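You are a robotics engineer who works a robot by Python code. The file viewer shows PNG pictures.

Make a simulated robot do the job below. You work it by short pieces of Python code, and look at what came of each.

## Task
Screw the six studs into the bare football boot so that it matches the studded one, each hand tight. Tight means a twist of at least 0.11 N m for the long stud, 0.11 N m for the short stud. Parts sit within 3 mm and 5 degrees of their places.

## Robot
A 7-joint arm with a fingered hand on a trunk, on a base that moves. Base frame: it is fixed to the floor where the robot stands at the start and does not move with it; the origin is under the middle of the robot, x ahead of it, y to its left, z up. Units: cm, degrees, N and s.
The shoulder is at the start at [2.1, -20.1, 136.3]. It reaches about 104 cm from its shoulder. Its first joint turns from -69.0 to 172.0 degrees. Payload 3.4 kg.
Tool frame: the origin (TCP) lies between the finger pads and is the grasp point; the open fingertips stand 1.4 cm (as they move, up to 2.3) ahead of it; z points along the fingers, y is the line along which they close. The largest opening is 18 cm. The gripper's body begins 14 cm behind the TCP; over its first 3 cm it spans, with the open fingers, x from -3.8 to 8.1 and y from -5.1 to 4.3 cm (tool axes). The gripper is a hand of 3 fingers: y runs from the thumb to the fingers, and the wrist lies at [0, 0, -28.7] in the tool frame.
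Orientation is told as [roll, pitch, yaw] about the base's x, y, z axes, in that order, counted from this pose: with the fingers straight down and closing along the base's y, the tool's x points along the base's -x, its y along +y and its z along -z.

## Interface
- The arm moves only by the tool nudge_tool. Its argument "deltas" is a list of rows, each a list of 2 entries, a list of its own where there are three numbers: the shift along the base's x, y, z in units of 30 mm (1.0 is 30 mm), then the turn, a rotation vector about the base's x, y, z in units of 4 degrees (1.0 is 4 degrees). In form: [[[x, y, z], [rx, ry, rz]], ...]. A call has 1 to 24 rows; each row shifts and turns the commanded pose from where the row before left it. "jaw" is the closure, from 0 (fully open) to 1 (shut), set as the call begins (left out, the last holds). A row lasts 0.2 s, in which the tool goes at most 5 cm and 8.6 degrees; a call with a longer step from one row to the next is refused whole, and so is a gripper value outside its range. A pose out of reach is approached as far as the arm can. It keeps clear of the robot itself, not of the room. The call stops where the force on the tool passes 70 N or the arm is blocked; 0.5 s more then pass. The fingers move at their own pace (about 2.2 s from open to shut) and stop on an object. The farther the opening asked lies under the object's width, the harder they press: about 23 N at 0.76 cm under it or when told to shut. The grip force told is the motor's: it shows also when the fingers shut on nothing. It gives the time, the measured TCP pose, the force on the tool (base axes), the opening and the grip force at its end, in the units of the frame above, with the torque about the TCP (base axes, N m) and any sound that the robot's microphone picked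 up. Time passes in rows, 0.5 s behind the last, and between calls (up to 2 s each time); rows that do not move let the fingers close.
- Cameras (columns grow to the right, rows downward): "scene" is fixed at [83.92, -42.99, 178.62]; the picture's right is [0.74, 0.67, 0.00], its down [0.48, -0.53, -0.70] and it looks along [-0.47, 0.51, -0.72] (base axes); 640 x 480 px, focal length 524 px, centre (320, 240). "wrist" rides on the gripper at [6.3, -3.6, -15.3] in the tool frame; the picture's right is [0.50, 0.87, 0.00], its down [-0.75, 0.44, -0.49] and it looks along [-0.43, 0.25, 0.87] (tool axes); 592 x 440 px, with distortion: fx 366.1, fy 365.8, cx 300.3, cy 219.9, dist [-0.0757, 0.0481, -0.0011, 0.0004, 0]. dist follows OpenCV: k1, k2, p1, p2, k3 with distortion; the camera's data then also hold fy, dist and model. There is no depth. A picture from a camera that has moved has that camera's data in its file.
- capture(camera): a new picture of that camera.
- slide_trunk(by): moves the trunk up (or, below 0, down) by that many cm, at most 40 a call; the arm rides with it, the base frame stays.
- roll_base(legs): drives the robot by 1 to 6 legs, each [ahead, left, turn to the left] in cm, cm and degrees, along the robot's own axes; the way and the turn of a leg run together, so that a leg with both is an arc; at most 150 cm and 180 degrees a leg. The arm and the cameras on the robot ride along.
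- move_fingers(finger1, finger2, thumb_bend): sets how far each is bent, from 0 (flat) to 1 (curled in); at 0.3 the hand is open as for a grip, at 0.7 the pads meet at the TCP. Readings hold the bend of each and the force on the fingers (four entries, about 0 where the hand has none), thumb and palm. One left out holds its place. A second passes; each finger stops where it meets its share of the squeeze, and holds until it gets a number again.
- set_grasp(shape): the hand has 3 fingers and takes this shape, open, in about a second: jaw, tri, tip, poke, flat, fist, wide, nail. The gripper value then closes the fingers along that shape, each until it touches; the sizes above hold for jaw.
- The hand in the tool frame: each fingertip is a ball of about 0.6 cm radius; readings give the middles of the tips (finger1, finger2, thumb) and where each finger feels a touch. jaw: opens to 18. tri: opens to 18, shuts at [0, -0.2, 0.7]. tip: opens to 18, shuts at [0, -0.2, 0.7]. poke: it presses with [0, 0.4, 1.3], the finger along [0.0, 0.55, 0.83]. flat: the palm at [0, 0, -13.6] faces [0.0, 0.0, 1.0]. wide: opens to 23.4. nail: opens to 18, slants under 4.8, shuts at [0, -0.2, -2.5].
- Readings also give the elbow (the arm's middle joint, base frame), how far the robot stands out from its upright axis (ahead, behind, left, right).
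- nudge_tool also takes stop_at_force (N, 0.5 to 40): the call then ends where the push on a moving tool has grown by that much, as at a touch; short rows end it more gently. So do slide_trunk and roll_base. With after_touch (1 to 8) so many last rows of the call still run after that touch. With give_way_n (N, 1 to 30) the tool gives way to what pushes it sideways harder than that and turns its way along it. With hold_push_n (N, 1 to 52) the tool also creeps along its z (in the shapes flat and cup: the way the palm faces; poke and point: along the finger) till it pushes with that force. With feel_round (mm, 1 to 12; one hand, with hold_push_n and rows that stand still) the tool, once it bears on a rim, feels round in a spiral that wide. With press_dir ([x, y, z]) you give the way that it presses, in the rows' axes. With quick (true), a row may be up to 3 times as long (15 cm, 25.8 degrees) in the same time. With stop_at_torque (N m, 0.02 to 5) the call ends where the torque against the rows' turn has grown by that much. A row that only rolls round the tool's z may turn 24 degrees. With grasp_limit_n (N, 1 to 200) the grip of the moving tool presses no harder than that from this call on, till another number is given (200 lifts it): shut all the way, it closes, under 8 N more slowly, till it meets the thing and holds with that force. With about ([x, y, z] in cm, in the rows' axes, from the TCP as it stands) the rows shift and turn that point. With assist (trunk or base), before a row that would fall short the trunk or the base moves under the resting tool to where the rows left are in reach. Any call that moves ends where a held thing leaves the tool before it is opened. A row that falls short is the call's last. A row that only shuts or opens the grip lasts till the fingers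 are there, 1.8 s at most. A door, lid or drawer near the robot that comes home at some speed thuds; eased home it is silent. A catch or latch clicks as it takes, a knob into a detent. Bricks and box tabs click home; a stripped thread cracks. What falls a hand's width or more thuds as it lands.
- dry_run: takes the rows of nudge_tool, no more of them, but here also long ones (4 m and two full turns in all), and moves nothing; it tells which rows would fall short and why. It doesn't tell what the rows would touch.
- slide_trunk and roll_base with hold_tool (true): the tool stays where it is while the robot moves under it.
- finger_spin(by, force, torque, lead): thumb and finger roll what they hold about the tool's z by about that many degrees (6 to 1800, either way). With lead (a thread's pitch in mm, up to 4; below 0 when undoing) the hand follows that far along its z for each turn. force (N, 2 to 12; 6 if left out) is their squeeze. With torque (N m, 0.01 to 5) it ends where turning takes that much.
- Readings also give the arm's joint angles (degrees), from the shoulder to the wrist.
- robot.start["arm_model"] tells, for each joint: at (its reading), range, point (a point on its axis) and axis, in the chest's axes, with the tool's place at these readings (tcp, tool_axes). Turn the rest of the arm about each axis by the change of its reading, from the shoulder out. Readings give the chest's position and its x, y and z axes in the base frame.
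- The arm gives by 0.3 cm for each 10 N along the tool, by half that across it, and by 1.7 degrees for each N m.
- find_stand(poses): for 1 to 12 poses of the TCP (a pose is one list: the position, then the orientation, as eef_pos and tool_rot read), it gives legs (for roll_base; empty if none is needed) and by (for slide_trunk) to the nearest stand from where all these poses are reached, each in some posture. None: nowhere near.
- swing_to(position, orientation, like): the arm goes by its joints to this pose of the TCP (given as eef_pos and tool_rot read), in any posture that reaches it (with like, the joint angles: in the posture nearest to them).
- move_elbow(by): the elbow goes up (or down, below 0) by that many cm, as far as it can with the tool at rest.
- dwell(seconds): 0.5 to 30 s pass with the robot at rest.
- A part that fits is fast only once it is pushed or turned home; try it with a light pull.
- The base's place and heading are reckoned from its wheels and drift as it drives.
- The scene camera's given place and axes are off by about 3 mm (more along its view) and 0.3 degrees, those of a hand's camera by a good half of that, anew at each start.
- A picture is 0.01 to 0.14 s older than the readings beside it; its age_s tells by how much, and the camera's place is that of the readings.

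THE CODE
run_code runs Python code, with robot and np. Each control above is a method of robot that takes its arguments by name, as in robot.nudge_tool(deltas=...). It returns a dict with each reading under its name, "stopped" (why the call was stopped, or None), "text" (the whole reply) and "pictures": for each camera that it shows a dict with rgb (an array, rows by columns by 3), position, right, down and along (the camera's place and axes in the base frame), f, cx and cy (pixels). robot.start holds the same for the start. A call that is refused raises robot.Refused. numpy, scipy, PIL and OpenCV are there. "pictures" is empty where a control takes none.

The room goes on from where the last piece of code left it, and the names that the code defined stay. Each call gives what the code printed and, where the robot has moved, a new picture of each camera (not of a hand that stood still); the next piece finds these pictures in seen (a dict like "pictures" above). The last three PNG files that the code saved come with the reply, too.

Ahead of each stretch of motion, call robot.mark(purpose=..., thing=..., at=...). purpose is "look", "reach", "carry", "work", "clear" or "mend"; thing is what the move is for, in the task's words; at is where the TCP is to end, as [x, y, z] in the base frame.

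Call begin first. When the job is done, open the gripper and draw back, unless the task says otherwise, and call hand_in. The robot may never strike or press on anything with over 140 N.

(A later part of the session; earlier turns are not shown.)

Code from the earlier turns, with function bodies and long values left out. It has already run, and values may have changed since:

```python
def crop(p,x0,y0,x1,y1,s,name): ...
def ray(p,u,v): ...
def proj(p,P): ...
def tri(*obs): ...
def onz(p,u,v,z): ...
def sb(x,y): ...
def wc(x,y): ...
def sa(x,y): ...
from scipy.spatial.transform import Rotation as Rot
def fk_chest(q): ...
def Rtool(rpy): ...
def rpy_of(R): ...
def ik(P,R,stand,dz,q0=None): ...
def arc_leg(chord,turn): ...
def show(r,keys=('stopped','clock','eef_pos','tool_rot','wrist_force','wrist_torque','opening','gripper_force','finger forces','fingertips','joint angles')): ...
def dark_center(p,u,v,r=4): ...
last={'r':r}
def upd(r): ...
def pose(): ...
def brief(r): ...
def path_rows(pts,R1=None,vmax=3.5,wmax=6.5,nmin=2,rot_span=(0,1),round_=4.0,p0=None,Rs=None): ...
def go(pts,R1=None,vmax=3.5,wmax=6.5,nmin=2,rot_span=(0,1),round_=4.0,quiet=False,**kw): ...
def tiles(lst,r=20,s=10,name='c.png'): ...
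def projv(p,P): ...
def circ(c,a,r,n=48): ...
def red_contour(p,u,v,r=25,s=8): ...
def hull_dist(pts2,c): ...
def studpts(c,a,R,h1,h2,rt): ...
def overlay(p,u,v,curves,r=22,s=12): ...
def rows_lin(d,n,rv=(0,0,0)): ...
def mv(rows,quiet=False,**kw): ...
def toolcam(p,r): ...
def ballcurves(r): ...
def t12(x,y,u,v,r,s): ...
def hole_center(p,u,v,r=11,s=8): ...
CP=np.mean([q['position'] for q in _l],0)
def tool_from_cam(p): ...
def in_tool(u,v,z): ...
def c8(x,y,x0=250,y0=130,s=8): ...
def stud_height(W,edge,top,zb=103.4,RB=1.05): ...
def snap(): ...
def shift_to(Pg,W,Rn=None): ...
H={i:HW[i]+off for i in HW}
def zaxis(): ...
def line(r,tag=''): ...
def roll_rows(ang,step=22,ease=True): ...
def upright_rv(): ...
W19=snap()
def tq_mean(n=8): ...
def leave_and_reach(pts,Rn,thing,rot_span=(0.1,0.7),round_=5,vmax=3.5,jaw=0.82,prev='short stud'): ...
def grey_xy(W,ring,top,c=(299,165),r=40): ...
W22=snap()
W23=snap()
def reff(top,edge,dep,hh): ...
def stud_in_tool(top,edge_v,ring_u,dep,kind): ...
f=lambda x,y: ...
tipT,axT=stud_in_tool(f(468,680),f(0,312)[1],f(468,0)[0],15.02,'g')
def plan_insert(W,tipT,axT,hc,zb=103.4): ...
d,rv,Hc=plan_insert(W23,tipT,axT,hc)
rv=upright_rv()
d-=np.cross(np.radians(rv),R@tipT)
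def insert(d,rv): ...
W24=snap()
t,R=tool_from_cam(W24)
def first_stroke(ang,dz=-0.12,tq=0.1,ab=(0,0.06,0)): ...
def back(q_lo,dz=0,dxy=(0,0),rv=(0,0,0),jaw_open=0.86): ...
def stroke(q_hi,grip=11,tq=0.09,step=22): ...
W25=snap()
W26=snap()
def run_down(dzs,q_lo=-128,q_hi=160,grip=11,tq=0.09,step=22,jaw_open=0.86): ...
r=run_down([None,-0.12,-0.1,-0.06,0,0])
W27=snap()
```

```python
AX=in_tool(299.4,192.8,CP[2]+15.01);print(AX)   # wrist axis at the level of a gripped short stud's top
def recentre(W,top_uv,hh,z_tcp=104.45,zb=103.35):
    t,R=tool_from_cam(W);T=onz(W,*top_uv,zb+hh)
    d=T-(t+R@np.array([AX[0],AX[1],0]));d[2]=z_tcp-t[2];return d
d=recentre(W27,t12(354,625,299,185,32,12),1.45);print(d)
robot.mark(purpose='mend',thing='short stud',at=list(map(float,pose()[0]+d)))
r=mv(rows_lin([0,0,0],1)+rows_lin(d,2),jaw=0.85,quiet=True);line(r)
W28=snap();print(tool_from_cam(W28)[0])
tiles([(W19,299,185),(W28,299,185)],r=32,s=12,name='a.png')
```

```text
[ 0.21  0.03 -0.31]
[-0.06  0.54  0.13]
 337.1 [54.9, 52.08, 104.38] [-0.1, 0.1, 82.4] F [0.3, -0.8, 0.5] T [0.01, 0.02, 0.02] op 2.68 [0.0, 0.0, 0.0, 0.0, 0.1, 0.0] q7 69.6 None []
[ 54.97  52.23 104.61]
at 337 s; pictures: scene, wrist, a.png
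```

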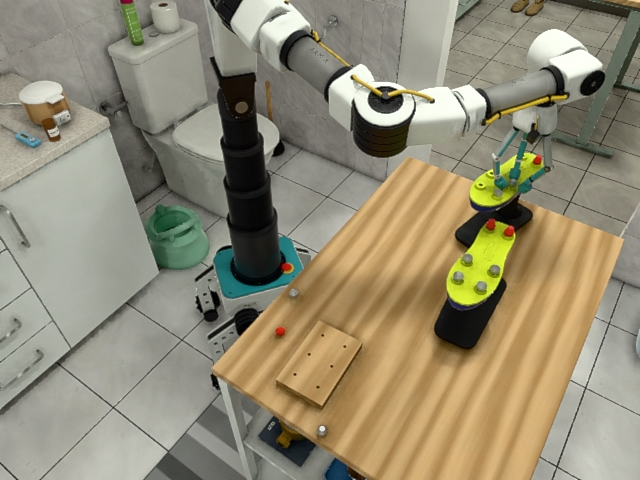

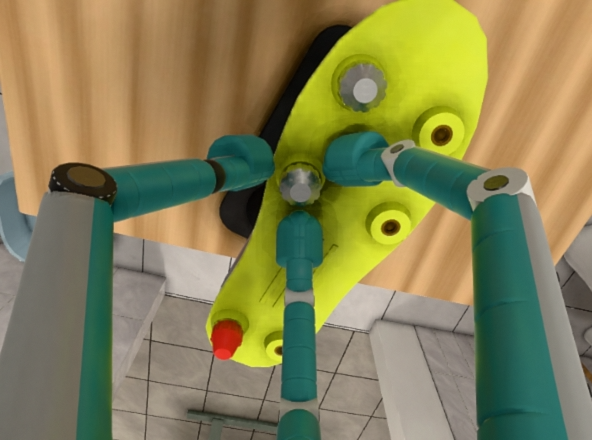

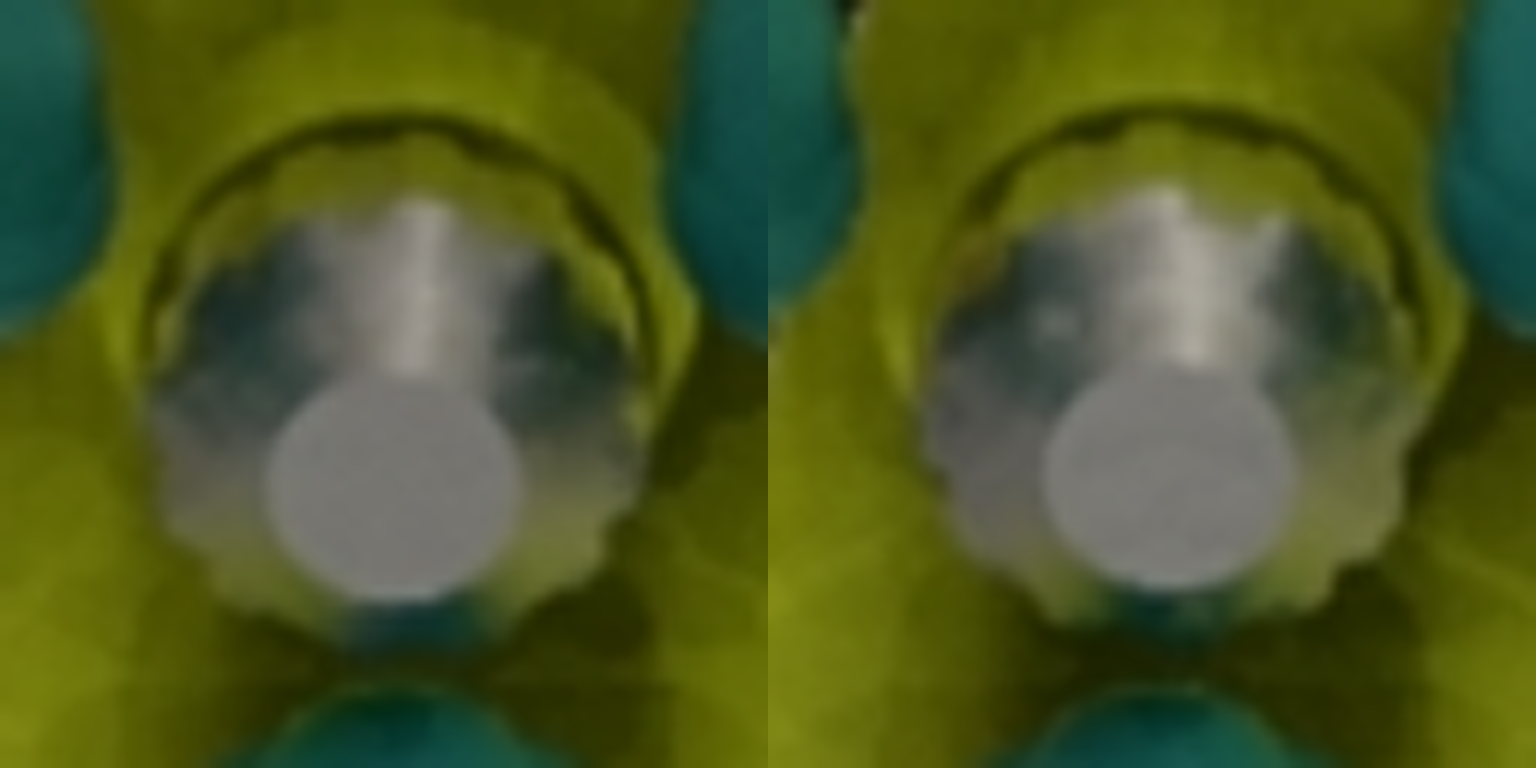

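```python
def tighten(ang=57,tq=0.15,n=23):
    r=mv(rows_lin([0,0,0],1)+rows_lin([0,0,0],n,rv=[0,0,-ang]),jaw=1.0,grasp_limit_n=13,stop_at_torque=tq,quiet=True);line(r,'tighten')
    r=upd(robot.dwell(seconds=0.5));line(r,'hold');return r
robot.mark(purpose='work',thing='short stud',at=list(map(float,pose()[0])))
r=tighten()
W29=snap()
tiles([(W28,299,185),(W29,299,185)],r=32,s=12,name='a.png')
```

```text
tighten 340.4 [54.99, 52.33, 104.39] [-0.4, 0.1, 64.9] F [1.7, 0.7, -0.3] T [-0.01, 0.04, 0.18] op 1.55 [14.4, 12.0, 0.1, 0.0, 13.5, 0.1] q7 87.0 stopped in row 9: the torque grew by the amount asked; the commanded pose is now the measured one []
hold 340.9 [54.99, 52.28, 104.39] [-0.4, 0.2, 64.9] F [0.8, 0.5, 0.6] T [-0.01, 0.02, 0.2] op 1.58 [14.4, 12.7, 0.0, 0.0, 13.3, 0.1] q7 87.0 None []
at 341 s; pictures: scene, wrist, a.png
```

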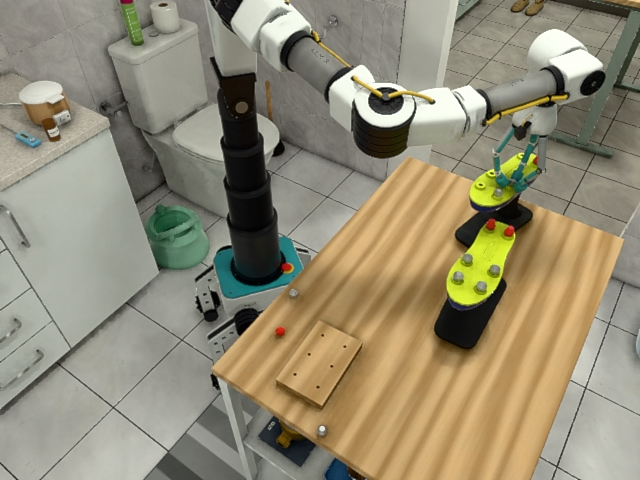

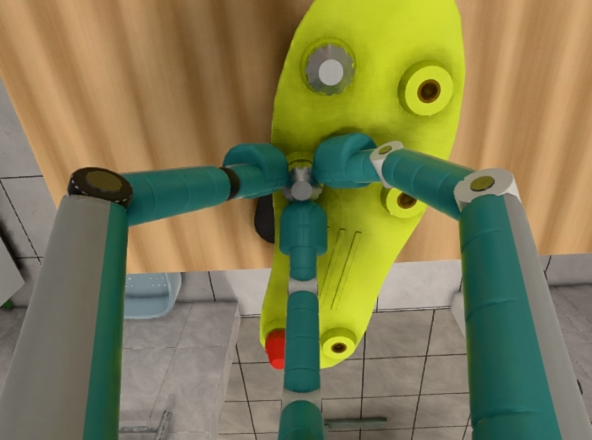

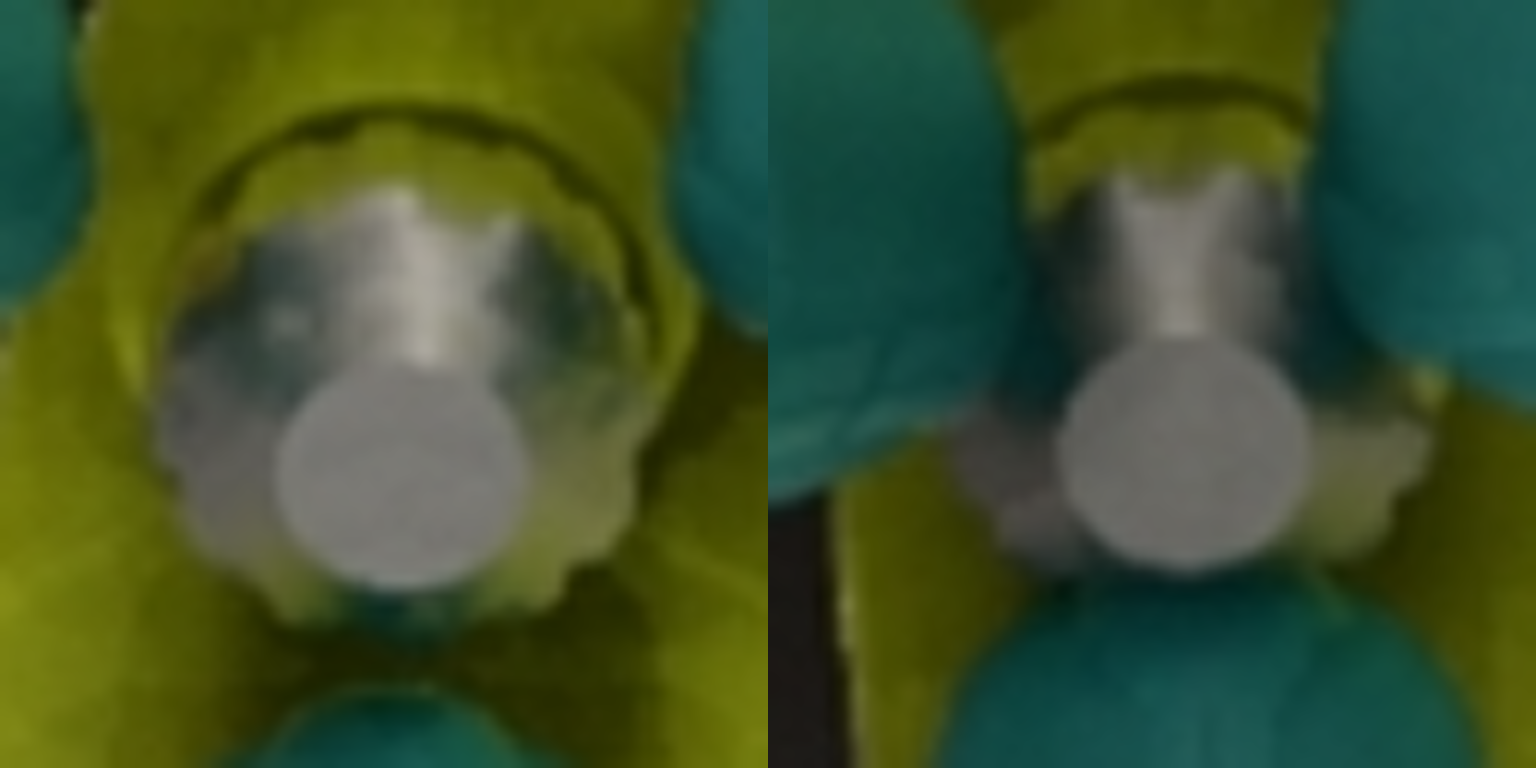

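```python
BC=[onz(*sb(*c),88.1)[:2] for c in [(106,519),(290,621),(451,372),(280,283)]];print(BC)
Rn=Rtool([0,0,140]);p=pose()[0]
pts=[[p[0],p[1],111],[55.8,12,110],[56.7,-12.8,98],[56.7,-12.8,91.3]]
rows,X=leave_and_reach(pts,Rn,'short stud',rot_span=(0.1,0.85),round_=7,vmax=4.0);print(X)
```

```text
[array([ 43.77, -11.31]), array([53.77, -9.25]), array([50.78,  6.18]), array([40.72,  4.4 ])]
23 every row is in reach
fingertips at the last pose, as now bent (base frame): [[57.4, -14.2, 90.7], [55.6, -12.9, 90.7], [57.5, -11.9, 90.8]]
[[ 54.99  52.28 105.16]
 [ 54.99  52.28 107.46]
 [ 55.02  50.67 110.65]
 [ 55.1   46.87 110.87]
 [ 55.18  43.04 110.77]
 [ 55.25  39.2  110.68]
 [ 55.33  35.37 110.58]
 [ 55.41  31.54 110.48]
 [ 55.48  27.7  110.39]
 [ 55.56  23.87 110.29]
 [ 55.64  20.04 110.2 ]
 [ 55.72  16.21 109.98]
 [ 55.82  12.43 109.34]
 [ 55.92   8.76 108.24]
 [ 56.05   5.24 106.73]
 [ 56.17   1.79 105.06]
 [ 56.3   -1.66 103.39]
 [ 56.42  -5.11 101.72]
 [ 56.55  -8.56 100.05]
 [ 56.66 -11.73  97.96]
 [ 56.7  -12.8   94.37]
 [ 56.7  -12.8   92.07]
 [ 56.7  -12.8   91.3 ]]
at 341 s; pictures: scene, wrist
```

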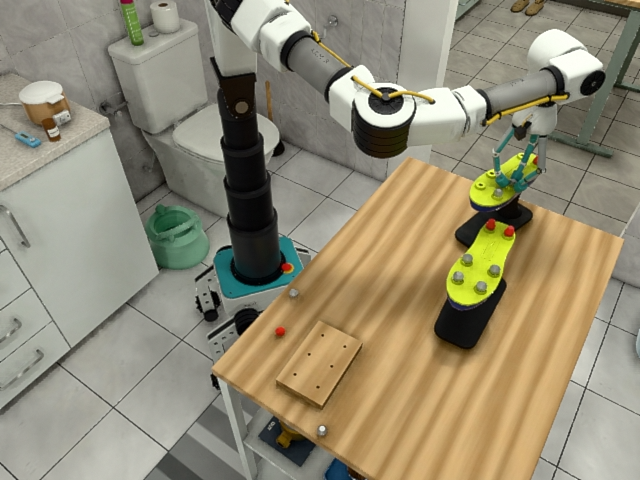

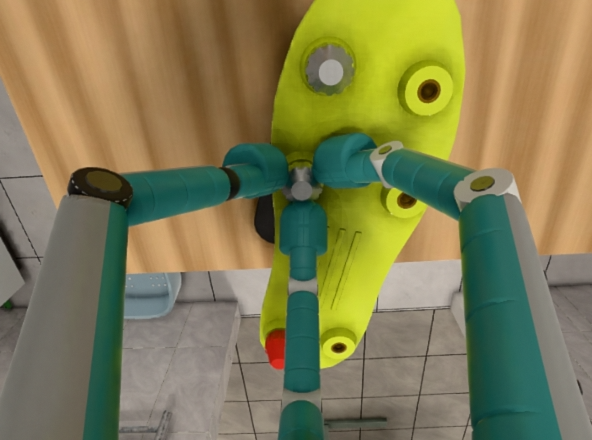

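```python
robot.mark(purpose='reach',thing='short stud',at=pts[-1])
r=mv(rows_lin([0,0,0],1)+rows,jaw=0.82)
W30=snap();print(tool_from_cam(W30)[0],rpy_of(tool_from_cam(W30)[1]))
tiles([(W30,299,165)],r=40,s=12,name='a.png')
tiles([(W30,*proj(W30,[35.9,-2.8,86.9])),(W30,*proj(W30,[30.9,6.2,86.9]))],r=22,s=14,name='b.png')
print(proj(W30,[35.9,-2.8,86.9]),proj(W30,[30.9,6.2,86.9]))
```

```text
stopped: None
clock: 347.7 | eef_pos: [56.9, -12.93, 91.44] | tool_rot: [-0.3, 0.0, 140.1] | wrist_force: [-0.7, 0.0, 0.0] | wrist_torque: [0.03, 0.02, 0.01] | opening: 3.27 | gripper_force: 0.1 | finger forces: [0.0, 0.0, 0.0, 0.1, 0.2, 0.1] | fingertips: [[1.99, 1.18, 0.77], [-1.84, 1.06, 0.67], [-0.05, -2.2, 0.72]] | joint angles: [86.7, 121.8, -126.4, 53.1, -62.1, 61.3, -65.3]
   > joints allow a turn about the tool's z of: [280.0, -110.0]
[ 56.88 -12.74  91.48] [ -0.15   0.21 140.12]
[228.81 400.56] [154.68 439.79]
at 348 s; pictures: scene, wrist, a.png, b.png
```

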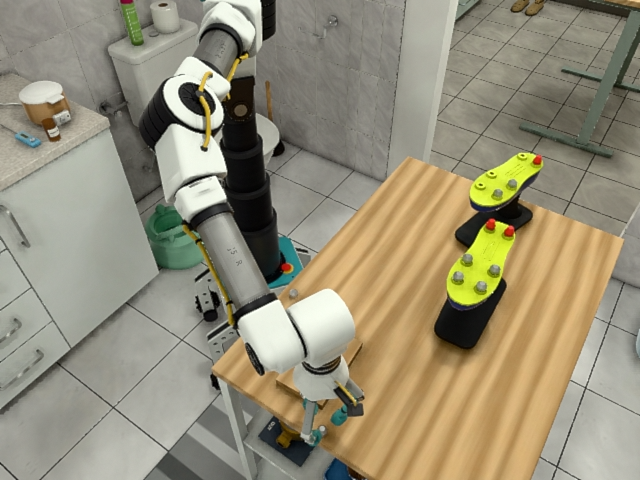

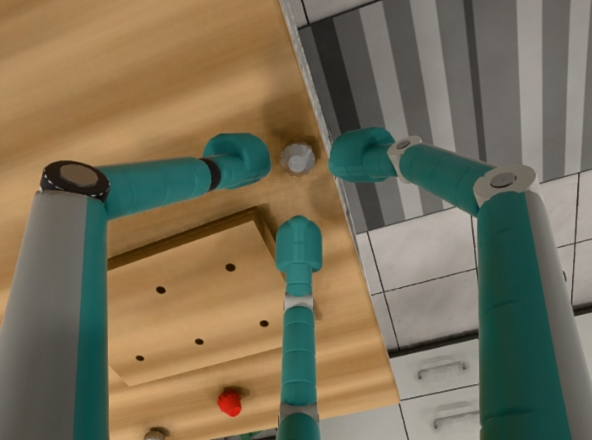

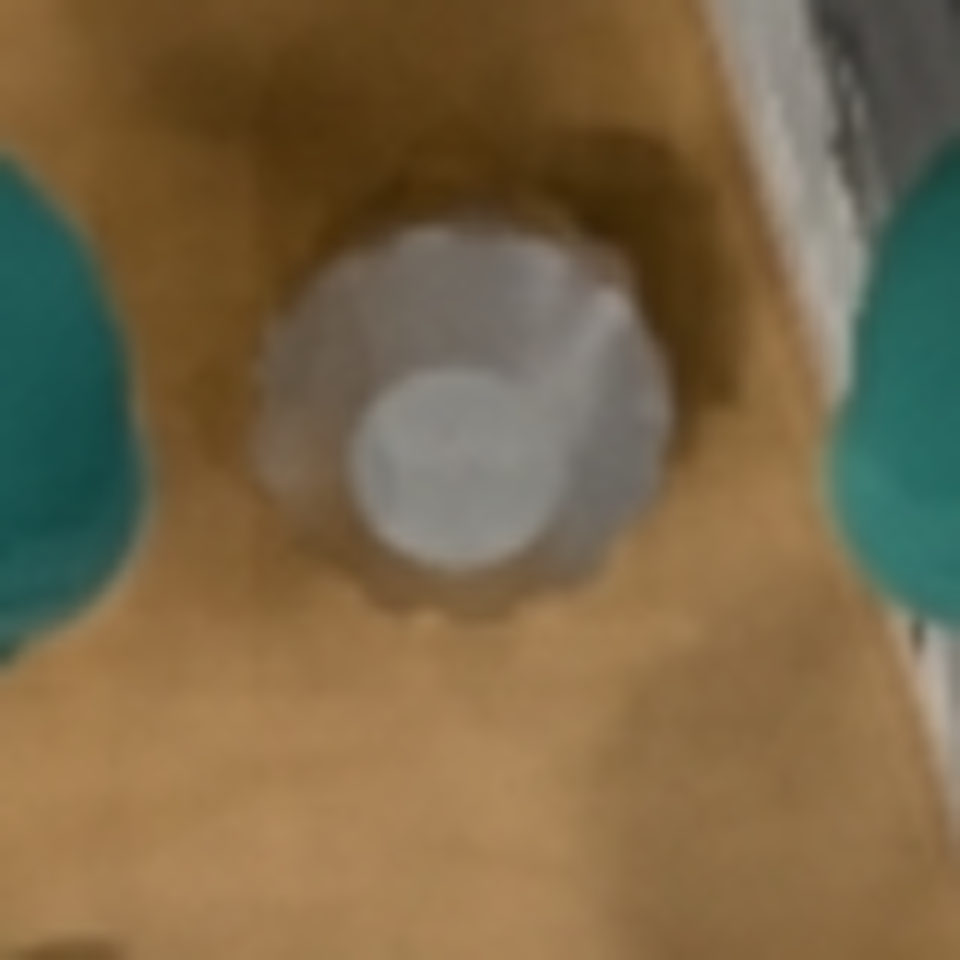

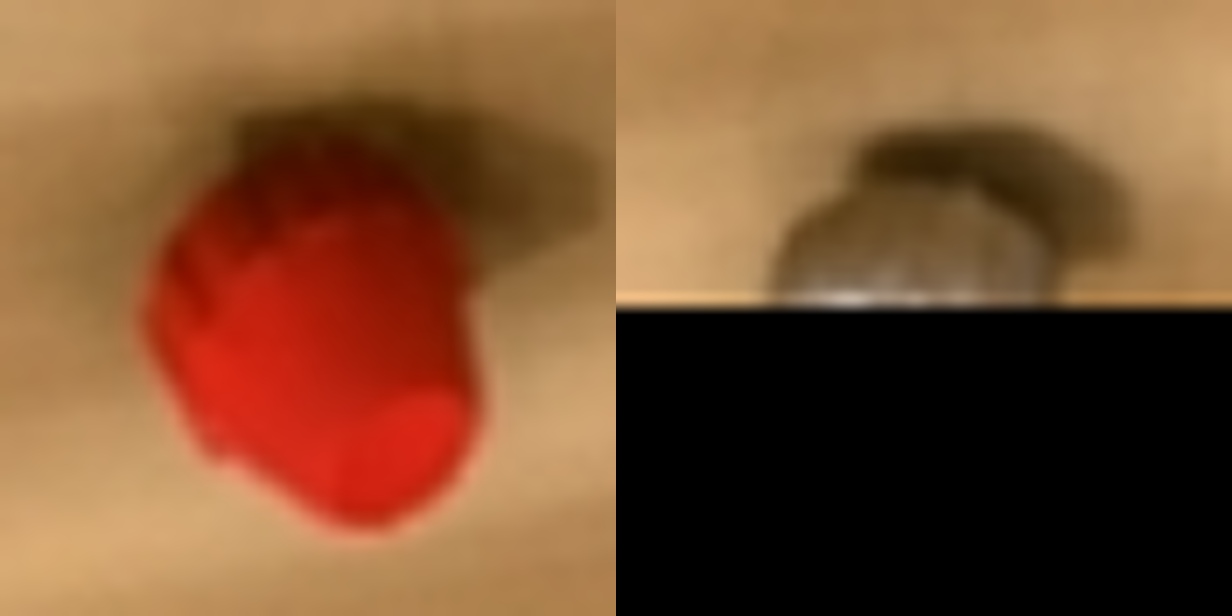

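```python
GC=np.array([0.22,0.1,0.72])
Pg=grey_xy(W30,(462,416),(458,468))+[0,0,0.05]
d=shift_to(Pg,W30);print(d)
robot.mark(purpose='reach',thing='short stud',at=list(map(float,pose()[0]+d)))
p=pose()[0]
r=go([p+[d[0],d[1],-1.5],p+d],vmax=1.0,round_=0.7,quiet=True,jaw=0.84)
W31=snap();print(tool_from_cam(W31)[0],r['eef_pos'],r['opening'],r['finger forces'],shift_to(Pg,W31))
tiles([(W22,299,185),(W31,299,185)],r=32,s=12,name='a.png')
```

```text
[ 57.12 -12.77  87.57] [ 57.11 -12.75  88.22]
[ 0.13  0.2  -3.48]
[ 56.75 -12.49  87.95] [56.83, -12.73, 87.85] 2.82 [0.0, 0.0, 0.0, 0.0, 0.0, 0.0] [ 0.25 -0.06  0.05]
at 349 s; pictures: scene, wrist, a.png
```

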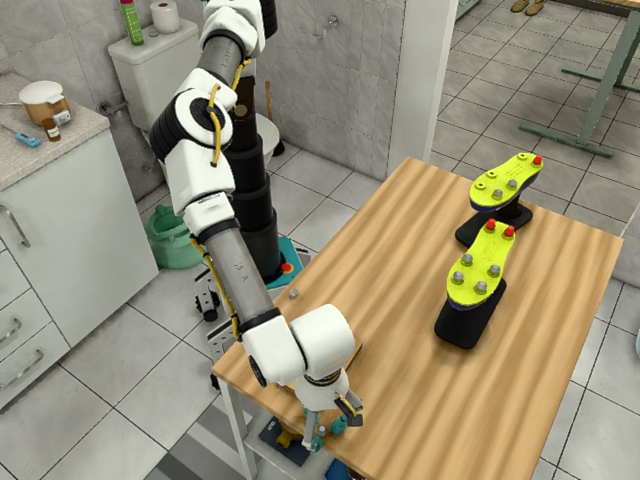

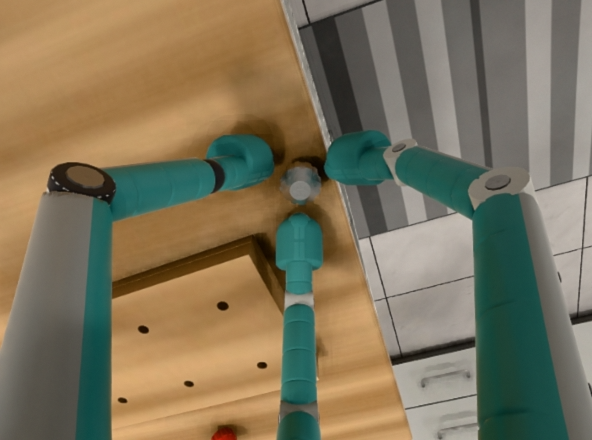

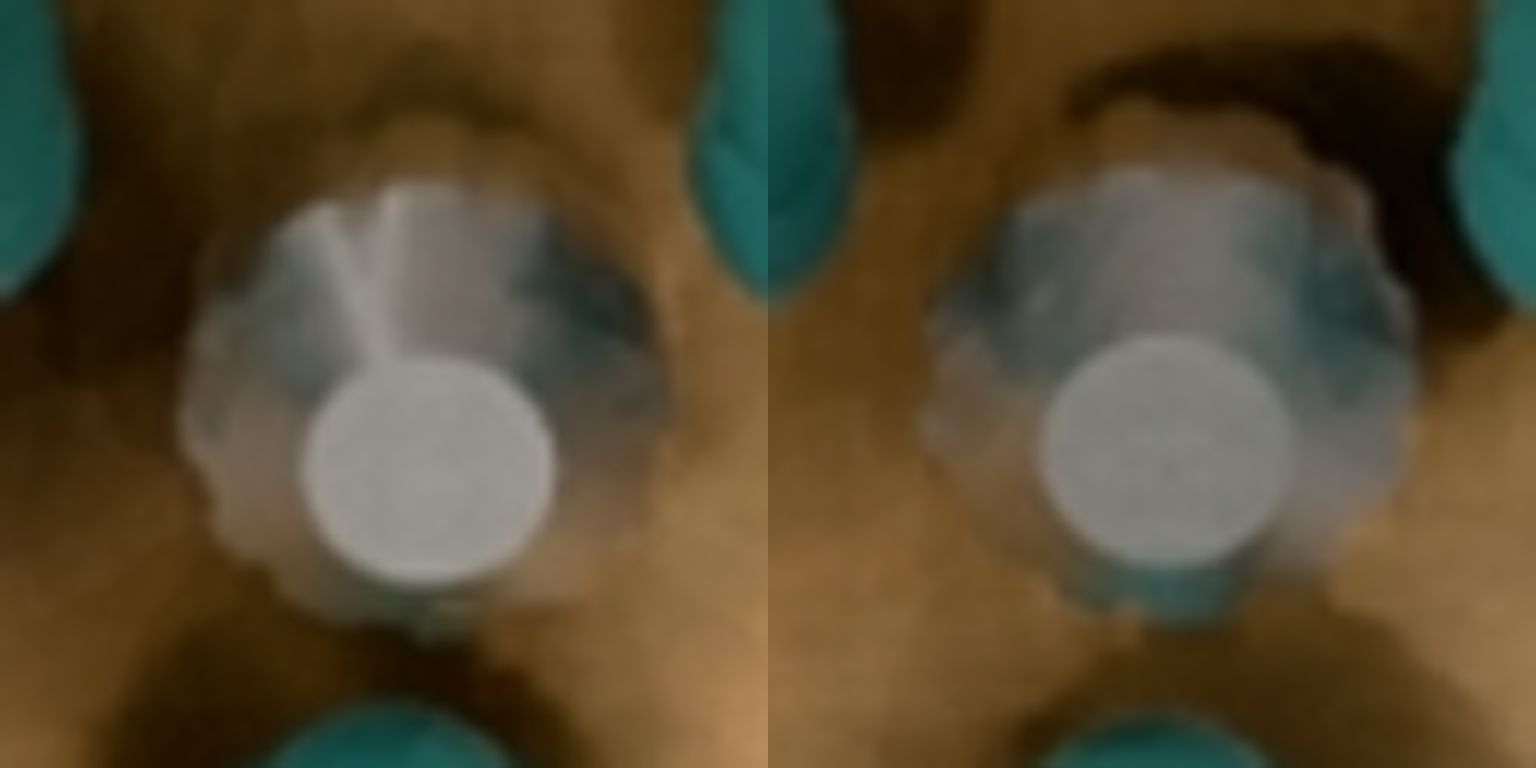

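```python
t,R=tool_from_cam(W31)
d=R@(in_tool(*t12(400,452,299,185,32,12),CP[2]+15.03)-in_tool(*t12(420,480,299,185,32,12),CP[2]+15.03));d[2]=0.04;print(d)
r=mv(rows_lin(d,1),quiet=True)
Wa=snap()
r=mv(rows_lin([0,0,0],1),jaw=1.0,grasp_limit_n=7,quiet=True);line(r,'grip')
Wg=snap()
tiles([(Wa,299,185),(Wg,299,185)],r=32,s=12,name='a.png')
```

```text
[0.13 0.05 0.04]
grip 351.1 [57.04, -12.77, 87.99] [-0.3, 0.0, 140.1] F [0.9, -0.2, -0.4] T [0.01, -0.02, -0.04] op 1.73 [4.7, 4.3, 0.0, 0.0, 4.6, 0.1] q7 -66.6 None []
at 351 s; pictures: scene, wrist, a.png
```

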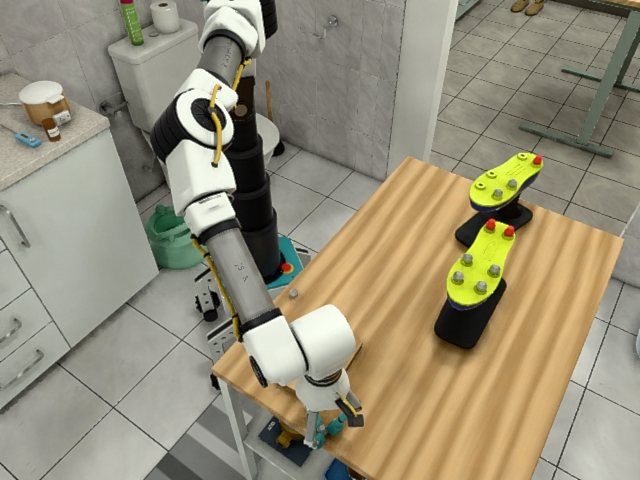

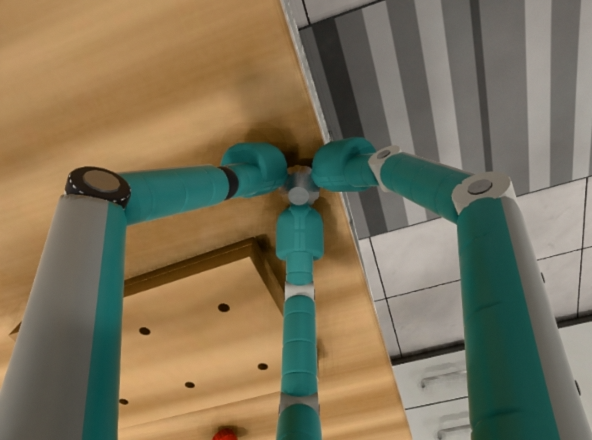

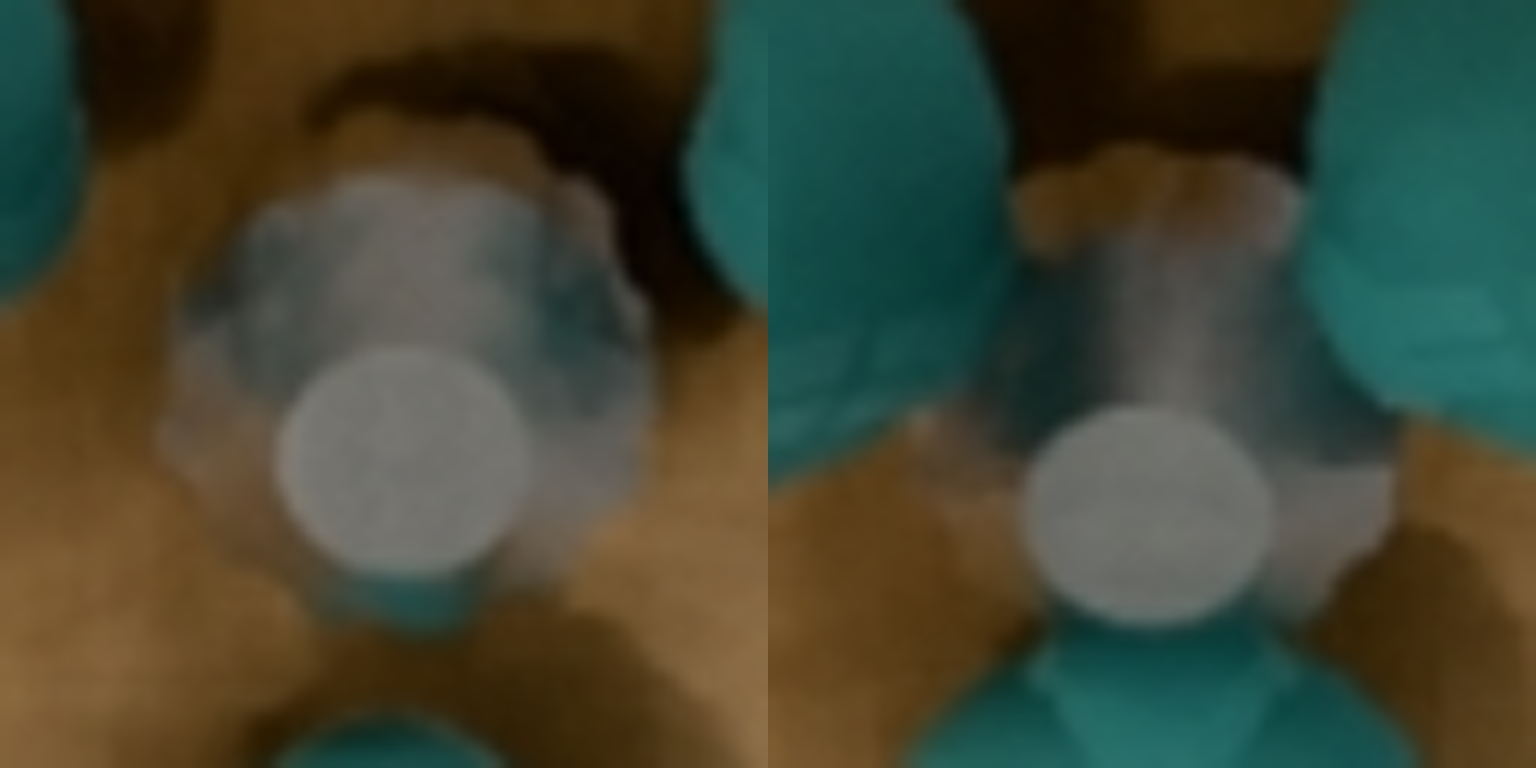

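```python
H[2]=np.array([49.55,52.65,103.4])
Rn=Rtool([0,0,190]);p=pose()[0]
tgt=H[2]+[0,0,5.8]-Rn@np.array([.2,.1,0])
pts=[[p[0],p[1],96],[50.5,20,110.5],tgt]
rows=path_rows(pts,Rn,rot_span=(0.1,1),round_=6,wmax=8.4,vmax=3.8)
print(len(rows),robot.dry_run(deltas=rows)['text'])
robot.mark(purpose='carry',thing='short stud',at=list(map(float,tgt)))
r=mv(rows)
W32=snap();print(tool_from_cam(W32)[0],rpy_of(tool_from_cam(W32)[1]))
tiles([(W32,299,175)],r=36,s=12,name='a.png')
```

```text
23 every row is in reach
fingertips at the last pose, as now bent (base frame): [[50.6, 52.3, 108.4], [48.2, 51.8, 108.4], [49.1, 54.1, 108.5]]
stopped: None
clock: 357.1 | eef_pos: [49.23, 52.82, 109.07] | tool_rot: [0.4, 0.0, -170.5] | wrist_force: [-0.7, 1.0, 0.1] | wrist_torque: [0.01, 0.02, -0.01] | opening: 1.61 | gripper_force: 4.8 | finger forces: [4.1, 4.2, 0.0, 0.0, 4.0, 0.0] | fingertips: [[1.18, 0.63, 0.7], [-1.28, 0.73, 0.75], [0.1, -1.36, 0.72]] | joint angles: [57.7, 72.3, -46.5, 87.1, -99.9, 101.7, -27.7]
   > touch: [[0.88, 0.42, 0.71], [-0.89, 0.53, 0.71], [0.01, -1.03, 0.66]]
   > joints allow a turn about the tool's z of: [200.0, -140.0]
[ 49.04  52.96 109.08] [   0.3     0.11 -170.47]
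at 357 s; pictures: scene, wrist, a.png
```

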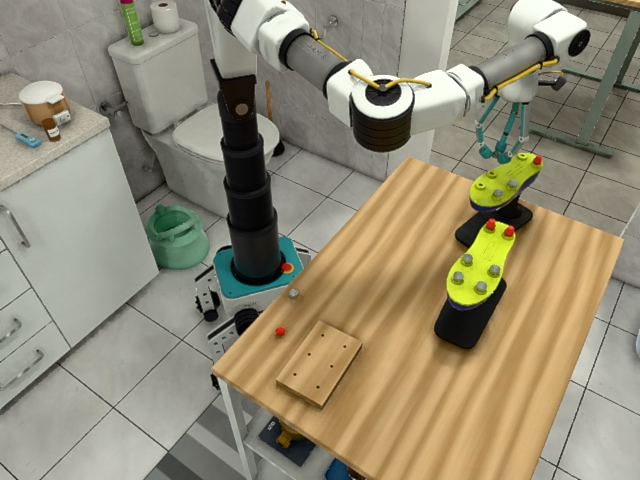

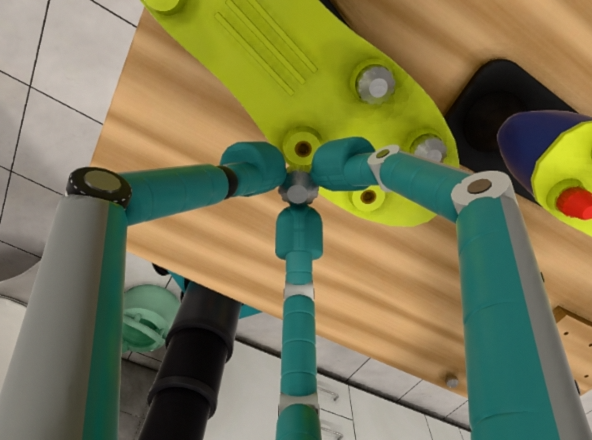

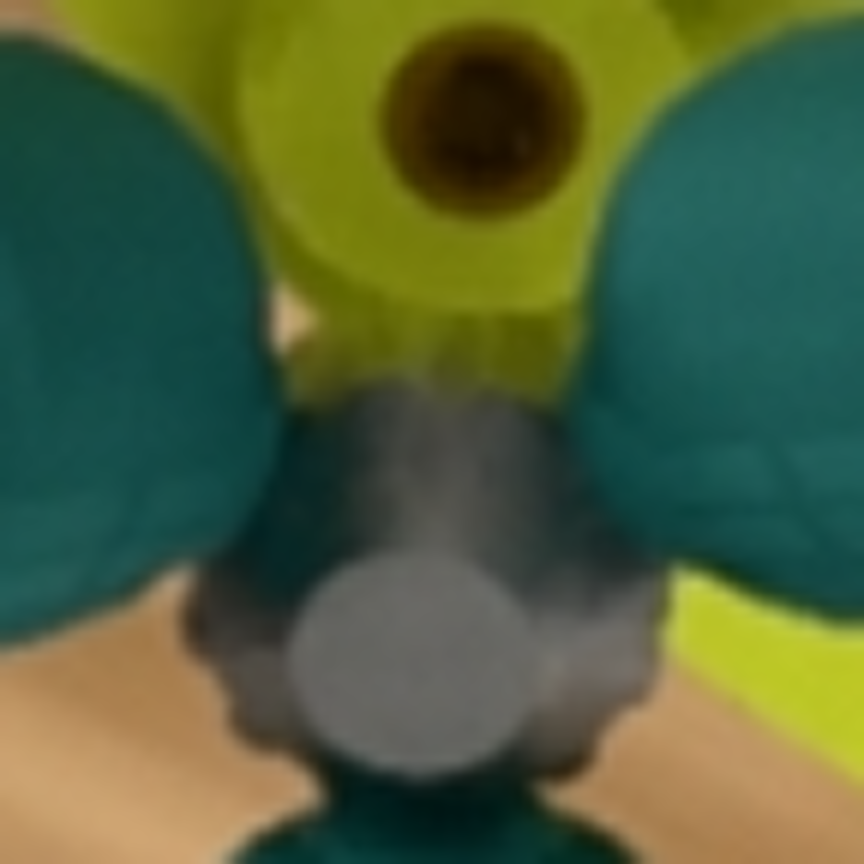

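```python
tipT,axT=stud_in_tool(f(415,662),f(0,294)[1],f(426,0)[0],15.05,'g');print(tipT,axT,np.degrees(np.arccos(axT[2])))
hc,_=hole_center(W32,303,149);print(hc)
t,R=tool_from_cam(W32);Hc=onz(W32,*hc,103.35);d=Hc-(t+R@tipT)
rv=upright_rv();d-=np.cross(np.radians(rv),R@tipT);print(Hc,d,rv)
robot.mark(purpose='carry',thing='short stud',at=list(map(float,pose()[0]+d-[0,0,.35])))
r=insert(d,rv)
W33=snap();t,R=tool_from_cam(W33);print(t,rpy_of(R),'tip',t+R@tipT)
tiles([(W24,299,175),(W33,299,175)],r=36,s=12,name='a.png')
```

```text
[0.23 0.01 1.9 ] [0.06 0.01 1.  ] 3.305936149650725
[302.77 148.58]
[ 49.43  52.84 103.35] [ 0.16 -0.16 -3.83] [0.33 0.11 0.  ]
in 361.3 [49.57, 52.55, 104.85] [0.0, -0.2, -170.2] F [0.8, 2.9, 0.8] T [0.01, -0.03, 0.0] op 1.71 [5.8, 4.7, 0.0, 0.0, 7.3, 0.0] q7 -29.0 stopped in row 16: the force on the tool changed by as much as was asked; the commanded pose now lies on the row's line, as far along as the tool got []
[ 49.32  52.79 104.86] [   0.08   -0.11 -170.1 ] tip [ 49.55  52.82 102.96]
at 361 s; pictures: scene, wrist, a.png
```

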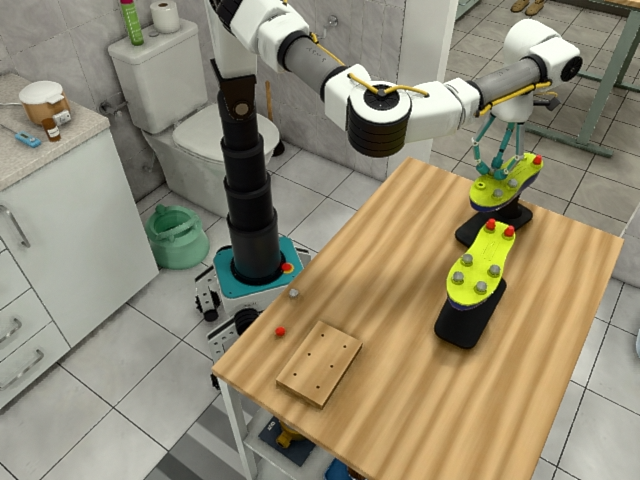

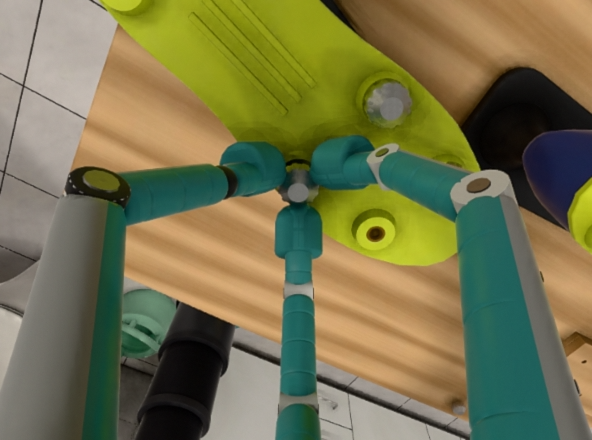

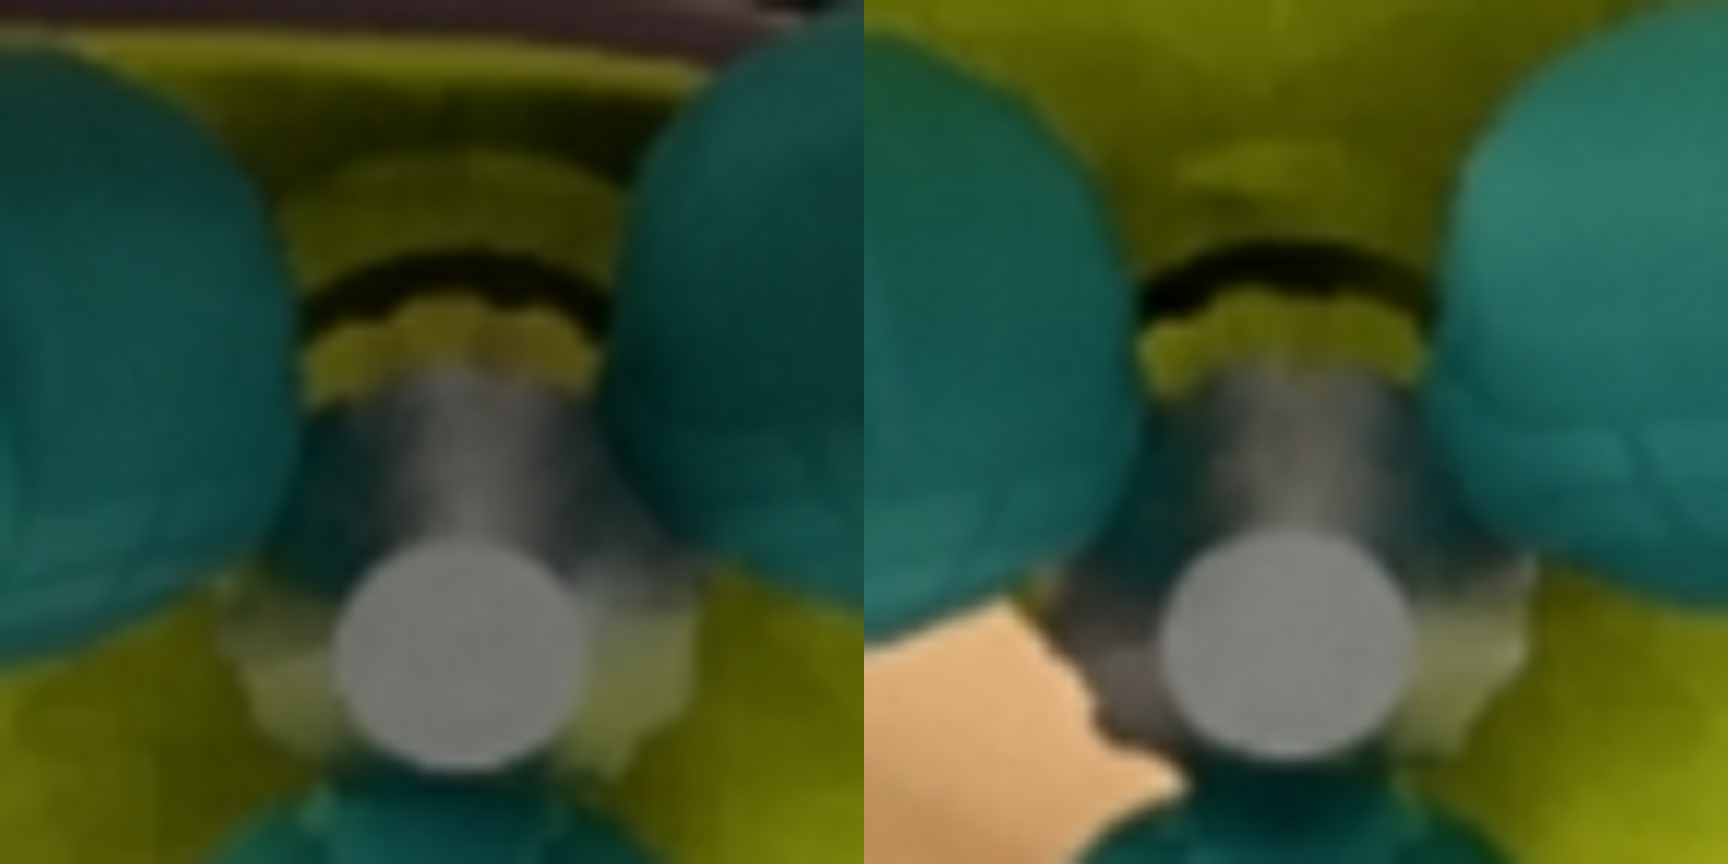

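```python
robot.mark(purpose='work',thing='short stud',at=[49.55,52.6,104.45])
r=first_stroke(188,ab=(0,0.02,0))
if not r['stopped'] and np.linalg.norm(r['wrist_force'][:2])<5:
    r=back(-128,dz=-0.03);line(r,'back')
W34=snap();print(tool_from_cam(W34)[0],rpy_of(tool_from_cam(W34)[1]))
tiles([(W26,299,185),(W34,299,185)],r=32,s=12,name='a.png')
```

```text
first 366.6 [49.52, 52.5, 104.78] [0.0, -0.4, 1.7] F [-1.7, -0.2, 0.4] T [-0.02, 0.02, 0.01] op 1.63 [7.4, 5.6, 0.0, 0.0, 7.2, 0.0] q7 159.0 None []
back 371.7 [49.66, 52.67, 104.72] [0.0, -0.5, -71.2] F [0.7, 0.7, 0.4] T [-0.03, 0.01, 0.02] op 2.51 [0.1, 0.0, 0.1, 0.0, 0.0, 0.0] q7 -127.7 None []
[ 49.31  52.55 104.66] [ -0.02  -0.5  -71.16]
at 372 s; pictures: scene, wrist, a.png
```

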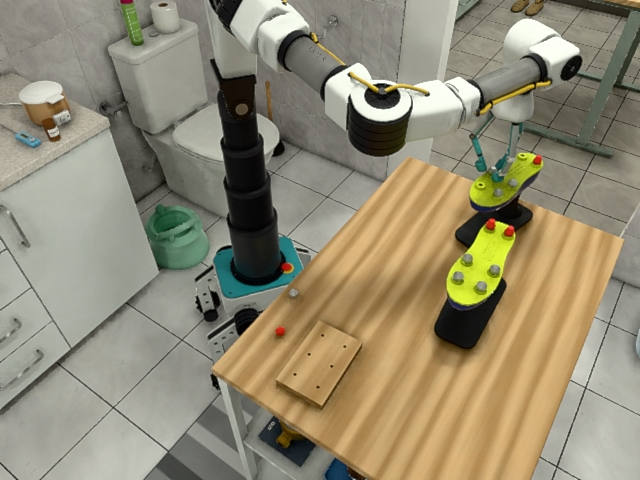

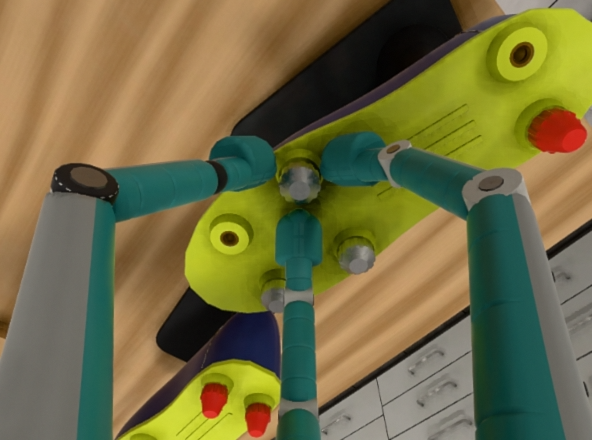

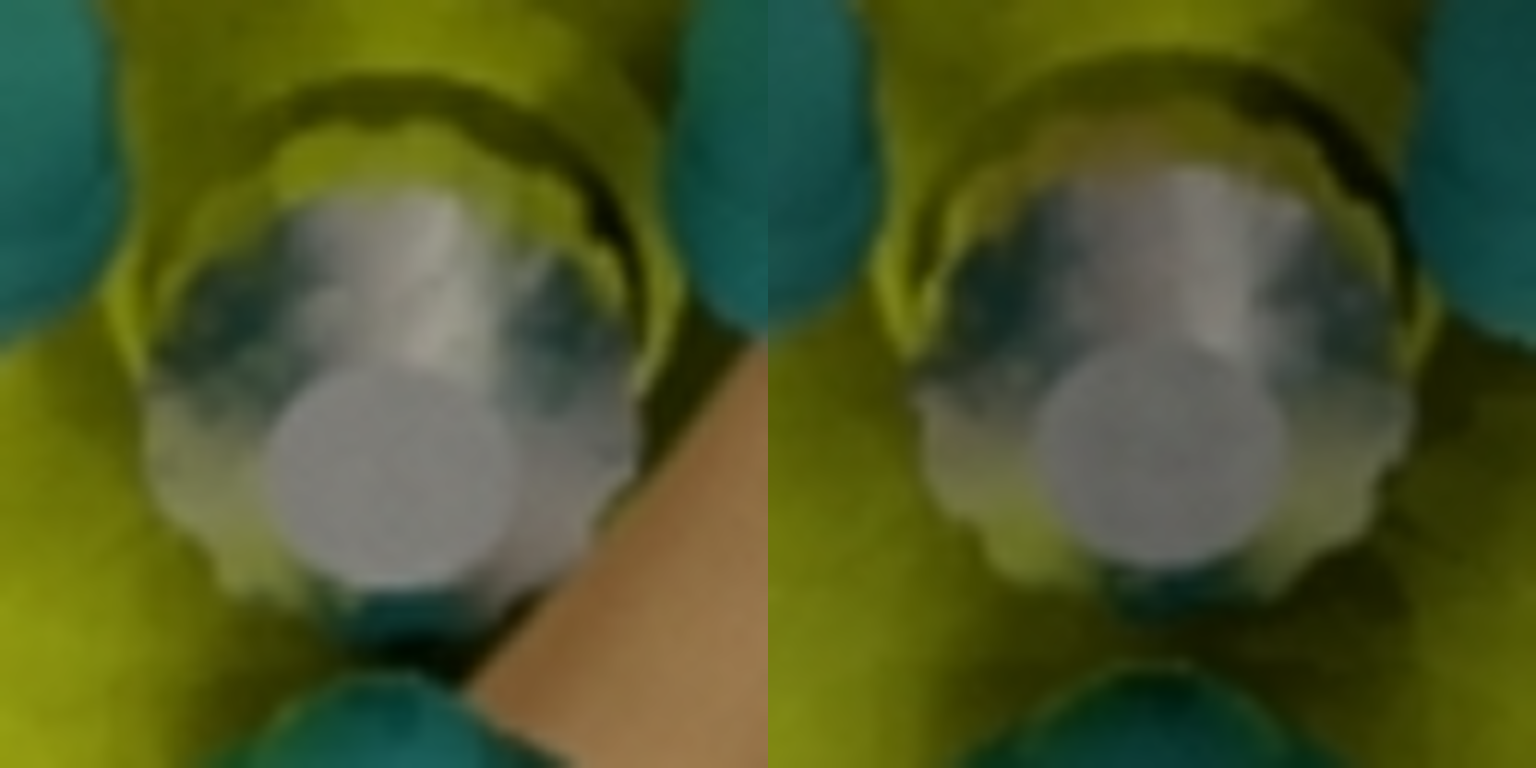

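```python
def finish(q_hi,step=5.0,goal=0.15):
    """slow last stroke: ends when the twist is up, tops it up if it fell short"""
    first=True
    for k in range(6):
        q=last['r']['joint angles'][6];T0=0 if first else max(0,last['r']['wrist_torque'][2])
        st=step if T0<0.07 else 2.0
        n=int(min(23,np.ceil((q_hi-q)/st)));ang=min(q_hi-q,n*st)
        if ang<3: return False
        r=mv((rows_lin([0,0,0],1) if first else [])+rows_lin([0,0,0],n,rv=[0,0,-ang]),jaw=1.0,grasp_limit_n=13,stop_at_torque=max(0.03,(0.125 if T0<0.07 else goal)-T0),quiet=True)
        line(r,f"slow {r['joint angles'][6]-q:.0f}");first=False
        if r['stopped']:
            T=[r['wrist_torque'][2]];r=upd(robot.dwell(seconds=0.5));line(r,'hold');T.append(r['wrist_torque'][2])
            if np.mean(T)>=goal-0.005: return True
            if np.linalg.norm(r['wrist_force'][:2])>4: return False
    return False
r=run_down([None,-0.1,-0.1,-0.06],grip=10)
if not r['stopped']:
    r=back(-40)
    print(finish(160))
W35=snap();print(tool_from_cam(W35)[0])
tiles([(W29,299,185),(W35,299,185)],r=32,s=12,name='a.png')
```

```text
stroke 287 375.8 [49.61, 52.61, 104.68] [-0.3, -0.2, 1.0] F [-2.6, -1.1, 0.0] T [-0.03, 0.01, 0.0] op 1.72 [9.1, 7.8, 0.0, 0.0, 9.0, 0.0] q7 159.5 None []
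stroke 286 385.1 [49.58, 52.71, 104.53] [-0.2, -0.1, 1.5] F [-3.6, -1.6, 0.3] T [0.01, 0.04, 0.01] op 1.8 [9.5, 8.0, 0.1, 0.0, 8.5, 0.1] q7 159.2 None []
stroke 286 393.8 [49.45, 52.69, 104.49] [0.0, -0.2, 1.7] F [-3.7, -1.1, -0.6] T [0.01, -0.01, 0.01] op 1.6 [7.1, 6.6, 0.0, 0.0, 7.7, 0.1] q7 159.0 None []
stroke 287 403.1 [49.56, 52.73, 104.43] [0.0, -0.5, 1.4] F [-1.3, -0.1, 0.0] T [0.02, 0.0, 0.02] op 1.73 [9.3, 7.9, 0.1, 0.0, 8.2, 0.1] q7 159.6 None []
slow 114 413.5 [49.72, 52.66, 104.3] [-0.2, 0.1, 86.3] F [0.6, 0.3, 0.1] T [-0.02, -0.03, 0.13] op 1.61 [12.9, 12.7, 0.0, 0.0, 11.5, 0.0] q7 74.4 stopped in row 24: the torque grew by the amount asked; the commanded pose is now the measured one []
hold 414.0 [49.71, 52.64, 104.31] [-0.2, 0.1, 86.4] F [0.7, -0.2, -0.1] T [0.01, -0.02, 0.14] op 1.55 [12.8, 13.0, 0.0, 0.0, 11.0, 0.0] q7 74.3 None []
slow 6 415.5 [49.68, 52.63, 104.31] [-0.2, 0.2, 80.0] F [-0.7, 1.4, 0.5] T [0.01, 0.0, 0.15] op 1.54 [12.0, 12.7, 0.1, 0.0, 11.3, 0.0] q7 80.7 stopped in row 5: the torque grew by the amount asked; the commanded pose is now the measured one []
hold 416.0 [49.68, 52.62, 104.31] [-0.2, 0.2, 80.1] F [0.8, 1.9, 0.2] T [0.02, -0.01, 0.14] op 1.54 [11.8, 13.0, 0.0, 0.1, 11.3, 0.0] q7 80.5 None []
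True
[ 49.69  52.64 104.4 ]
at 416 s; pictures: scene, wrist, a.png
```

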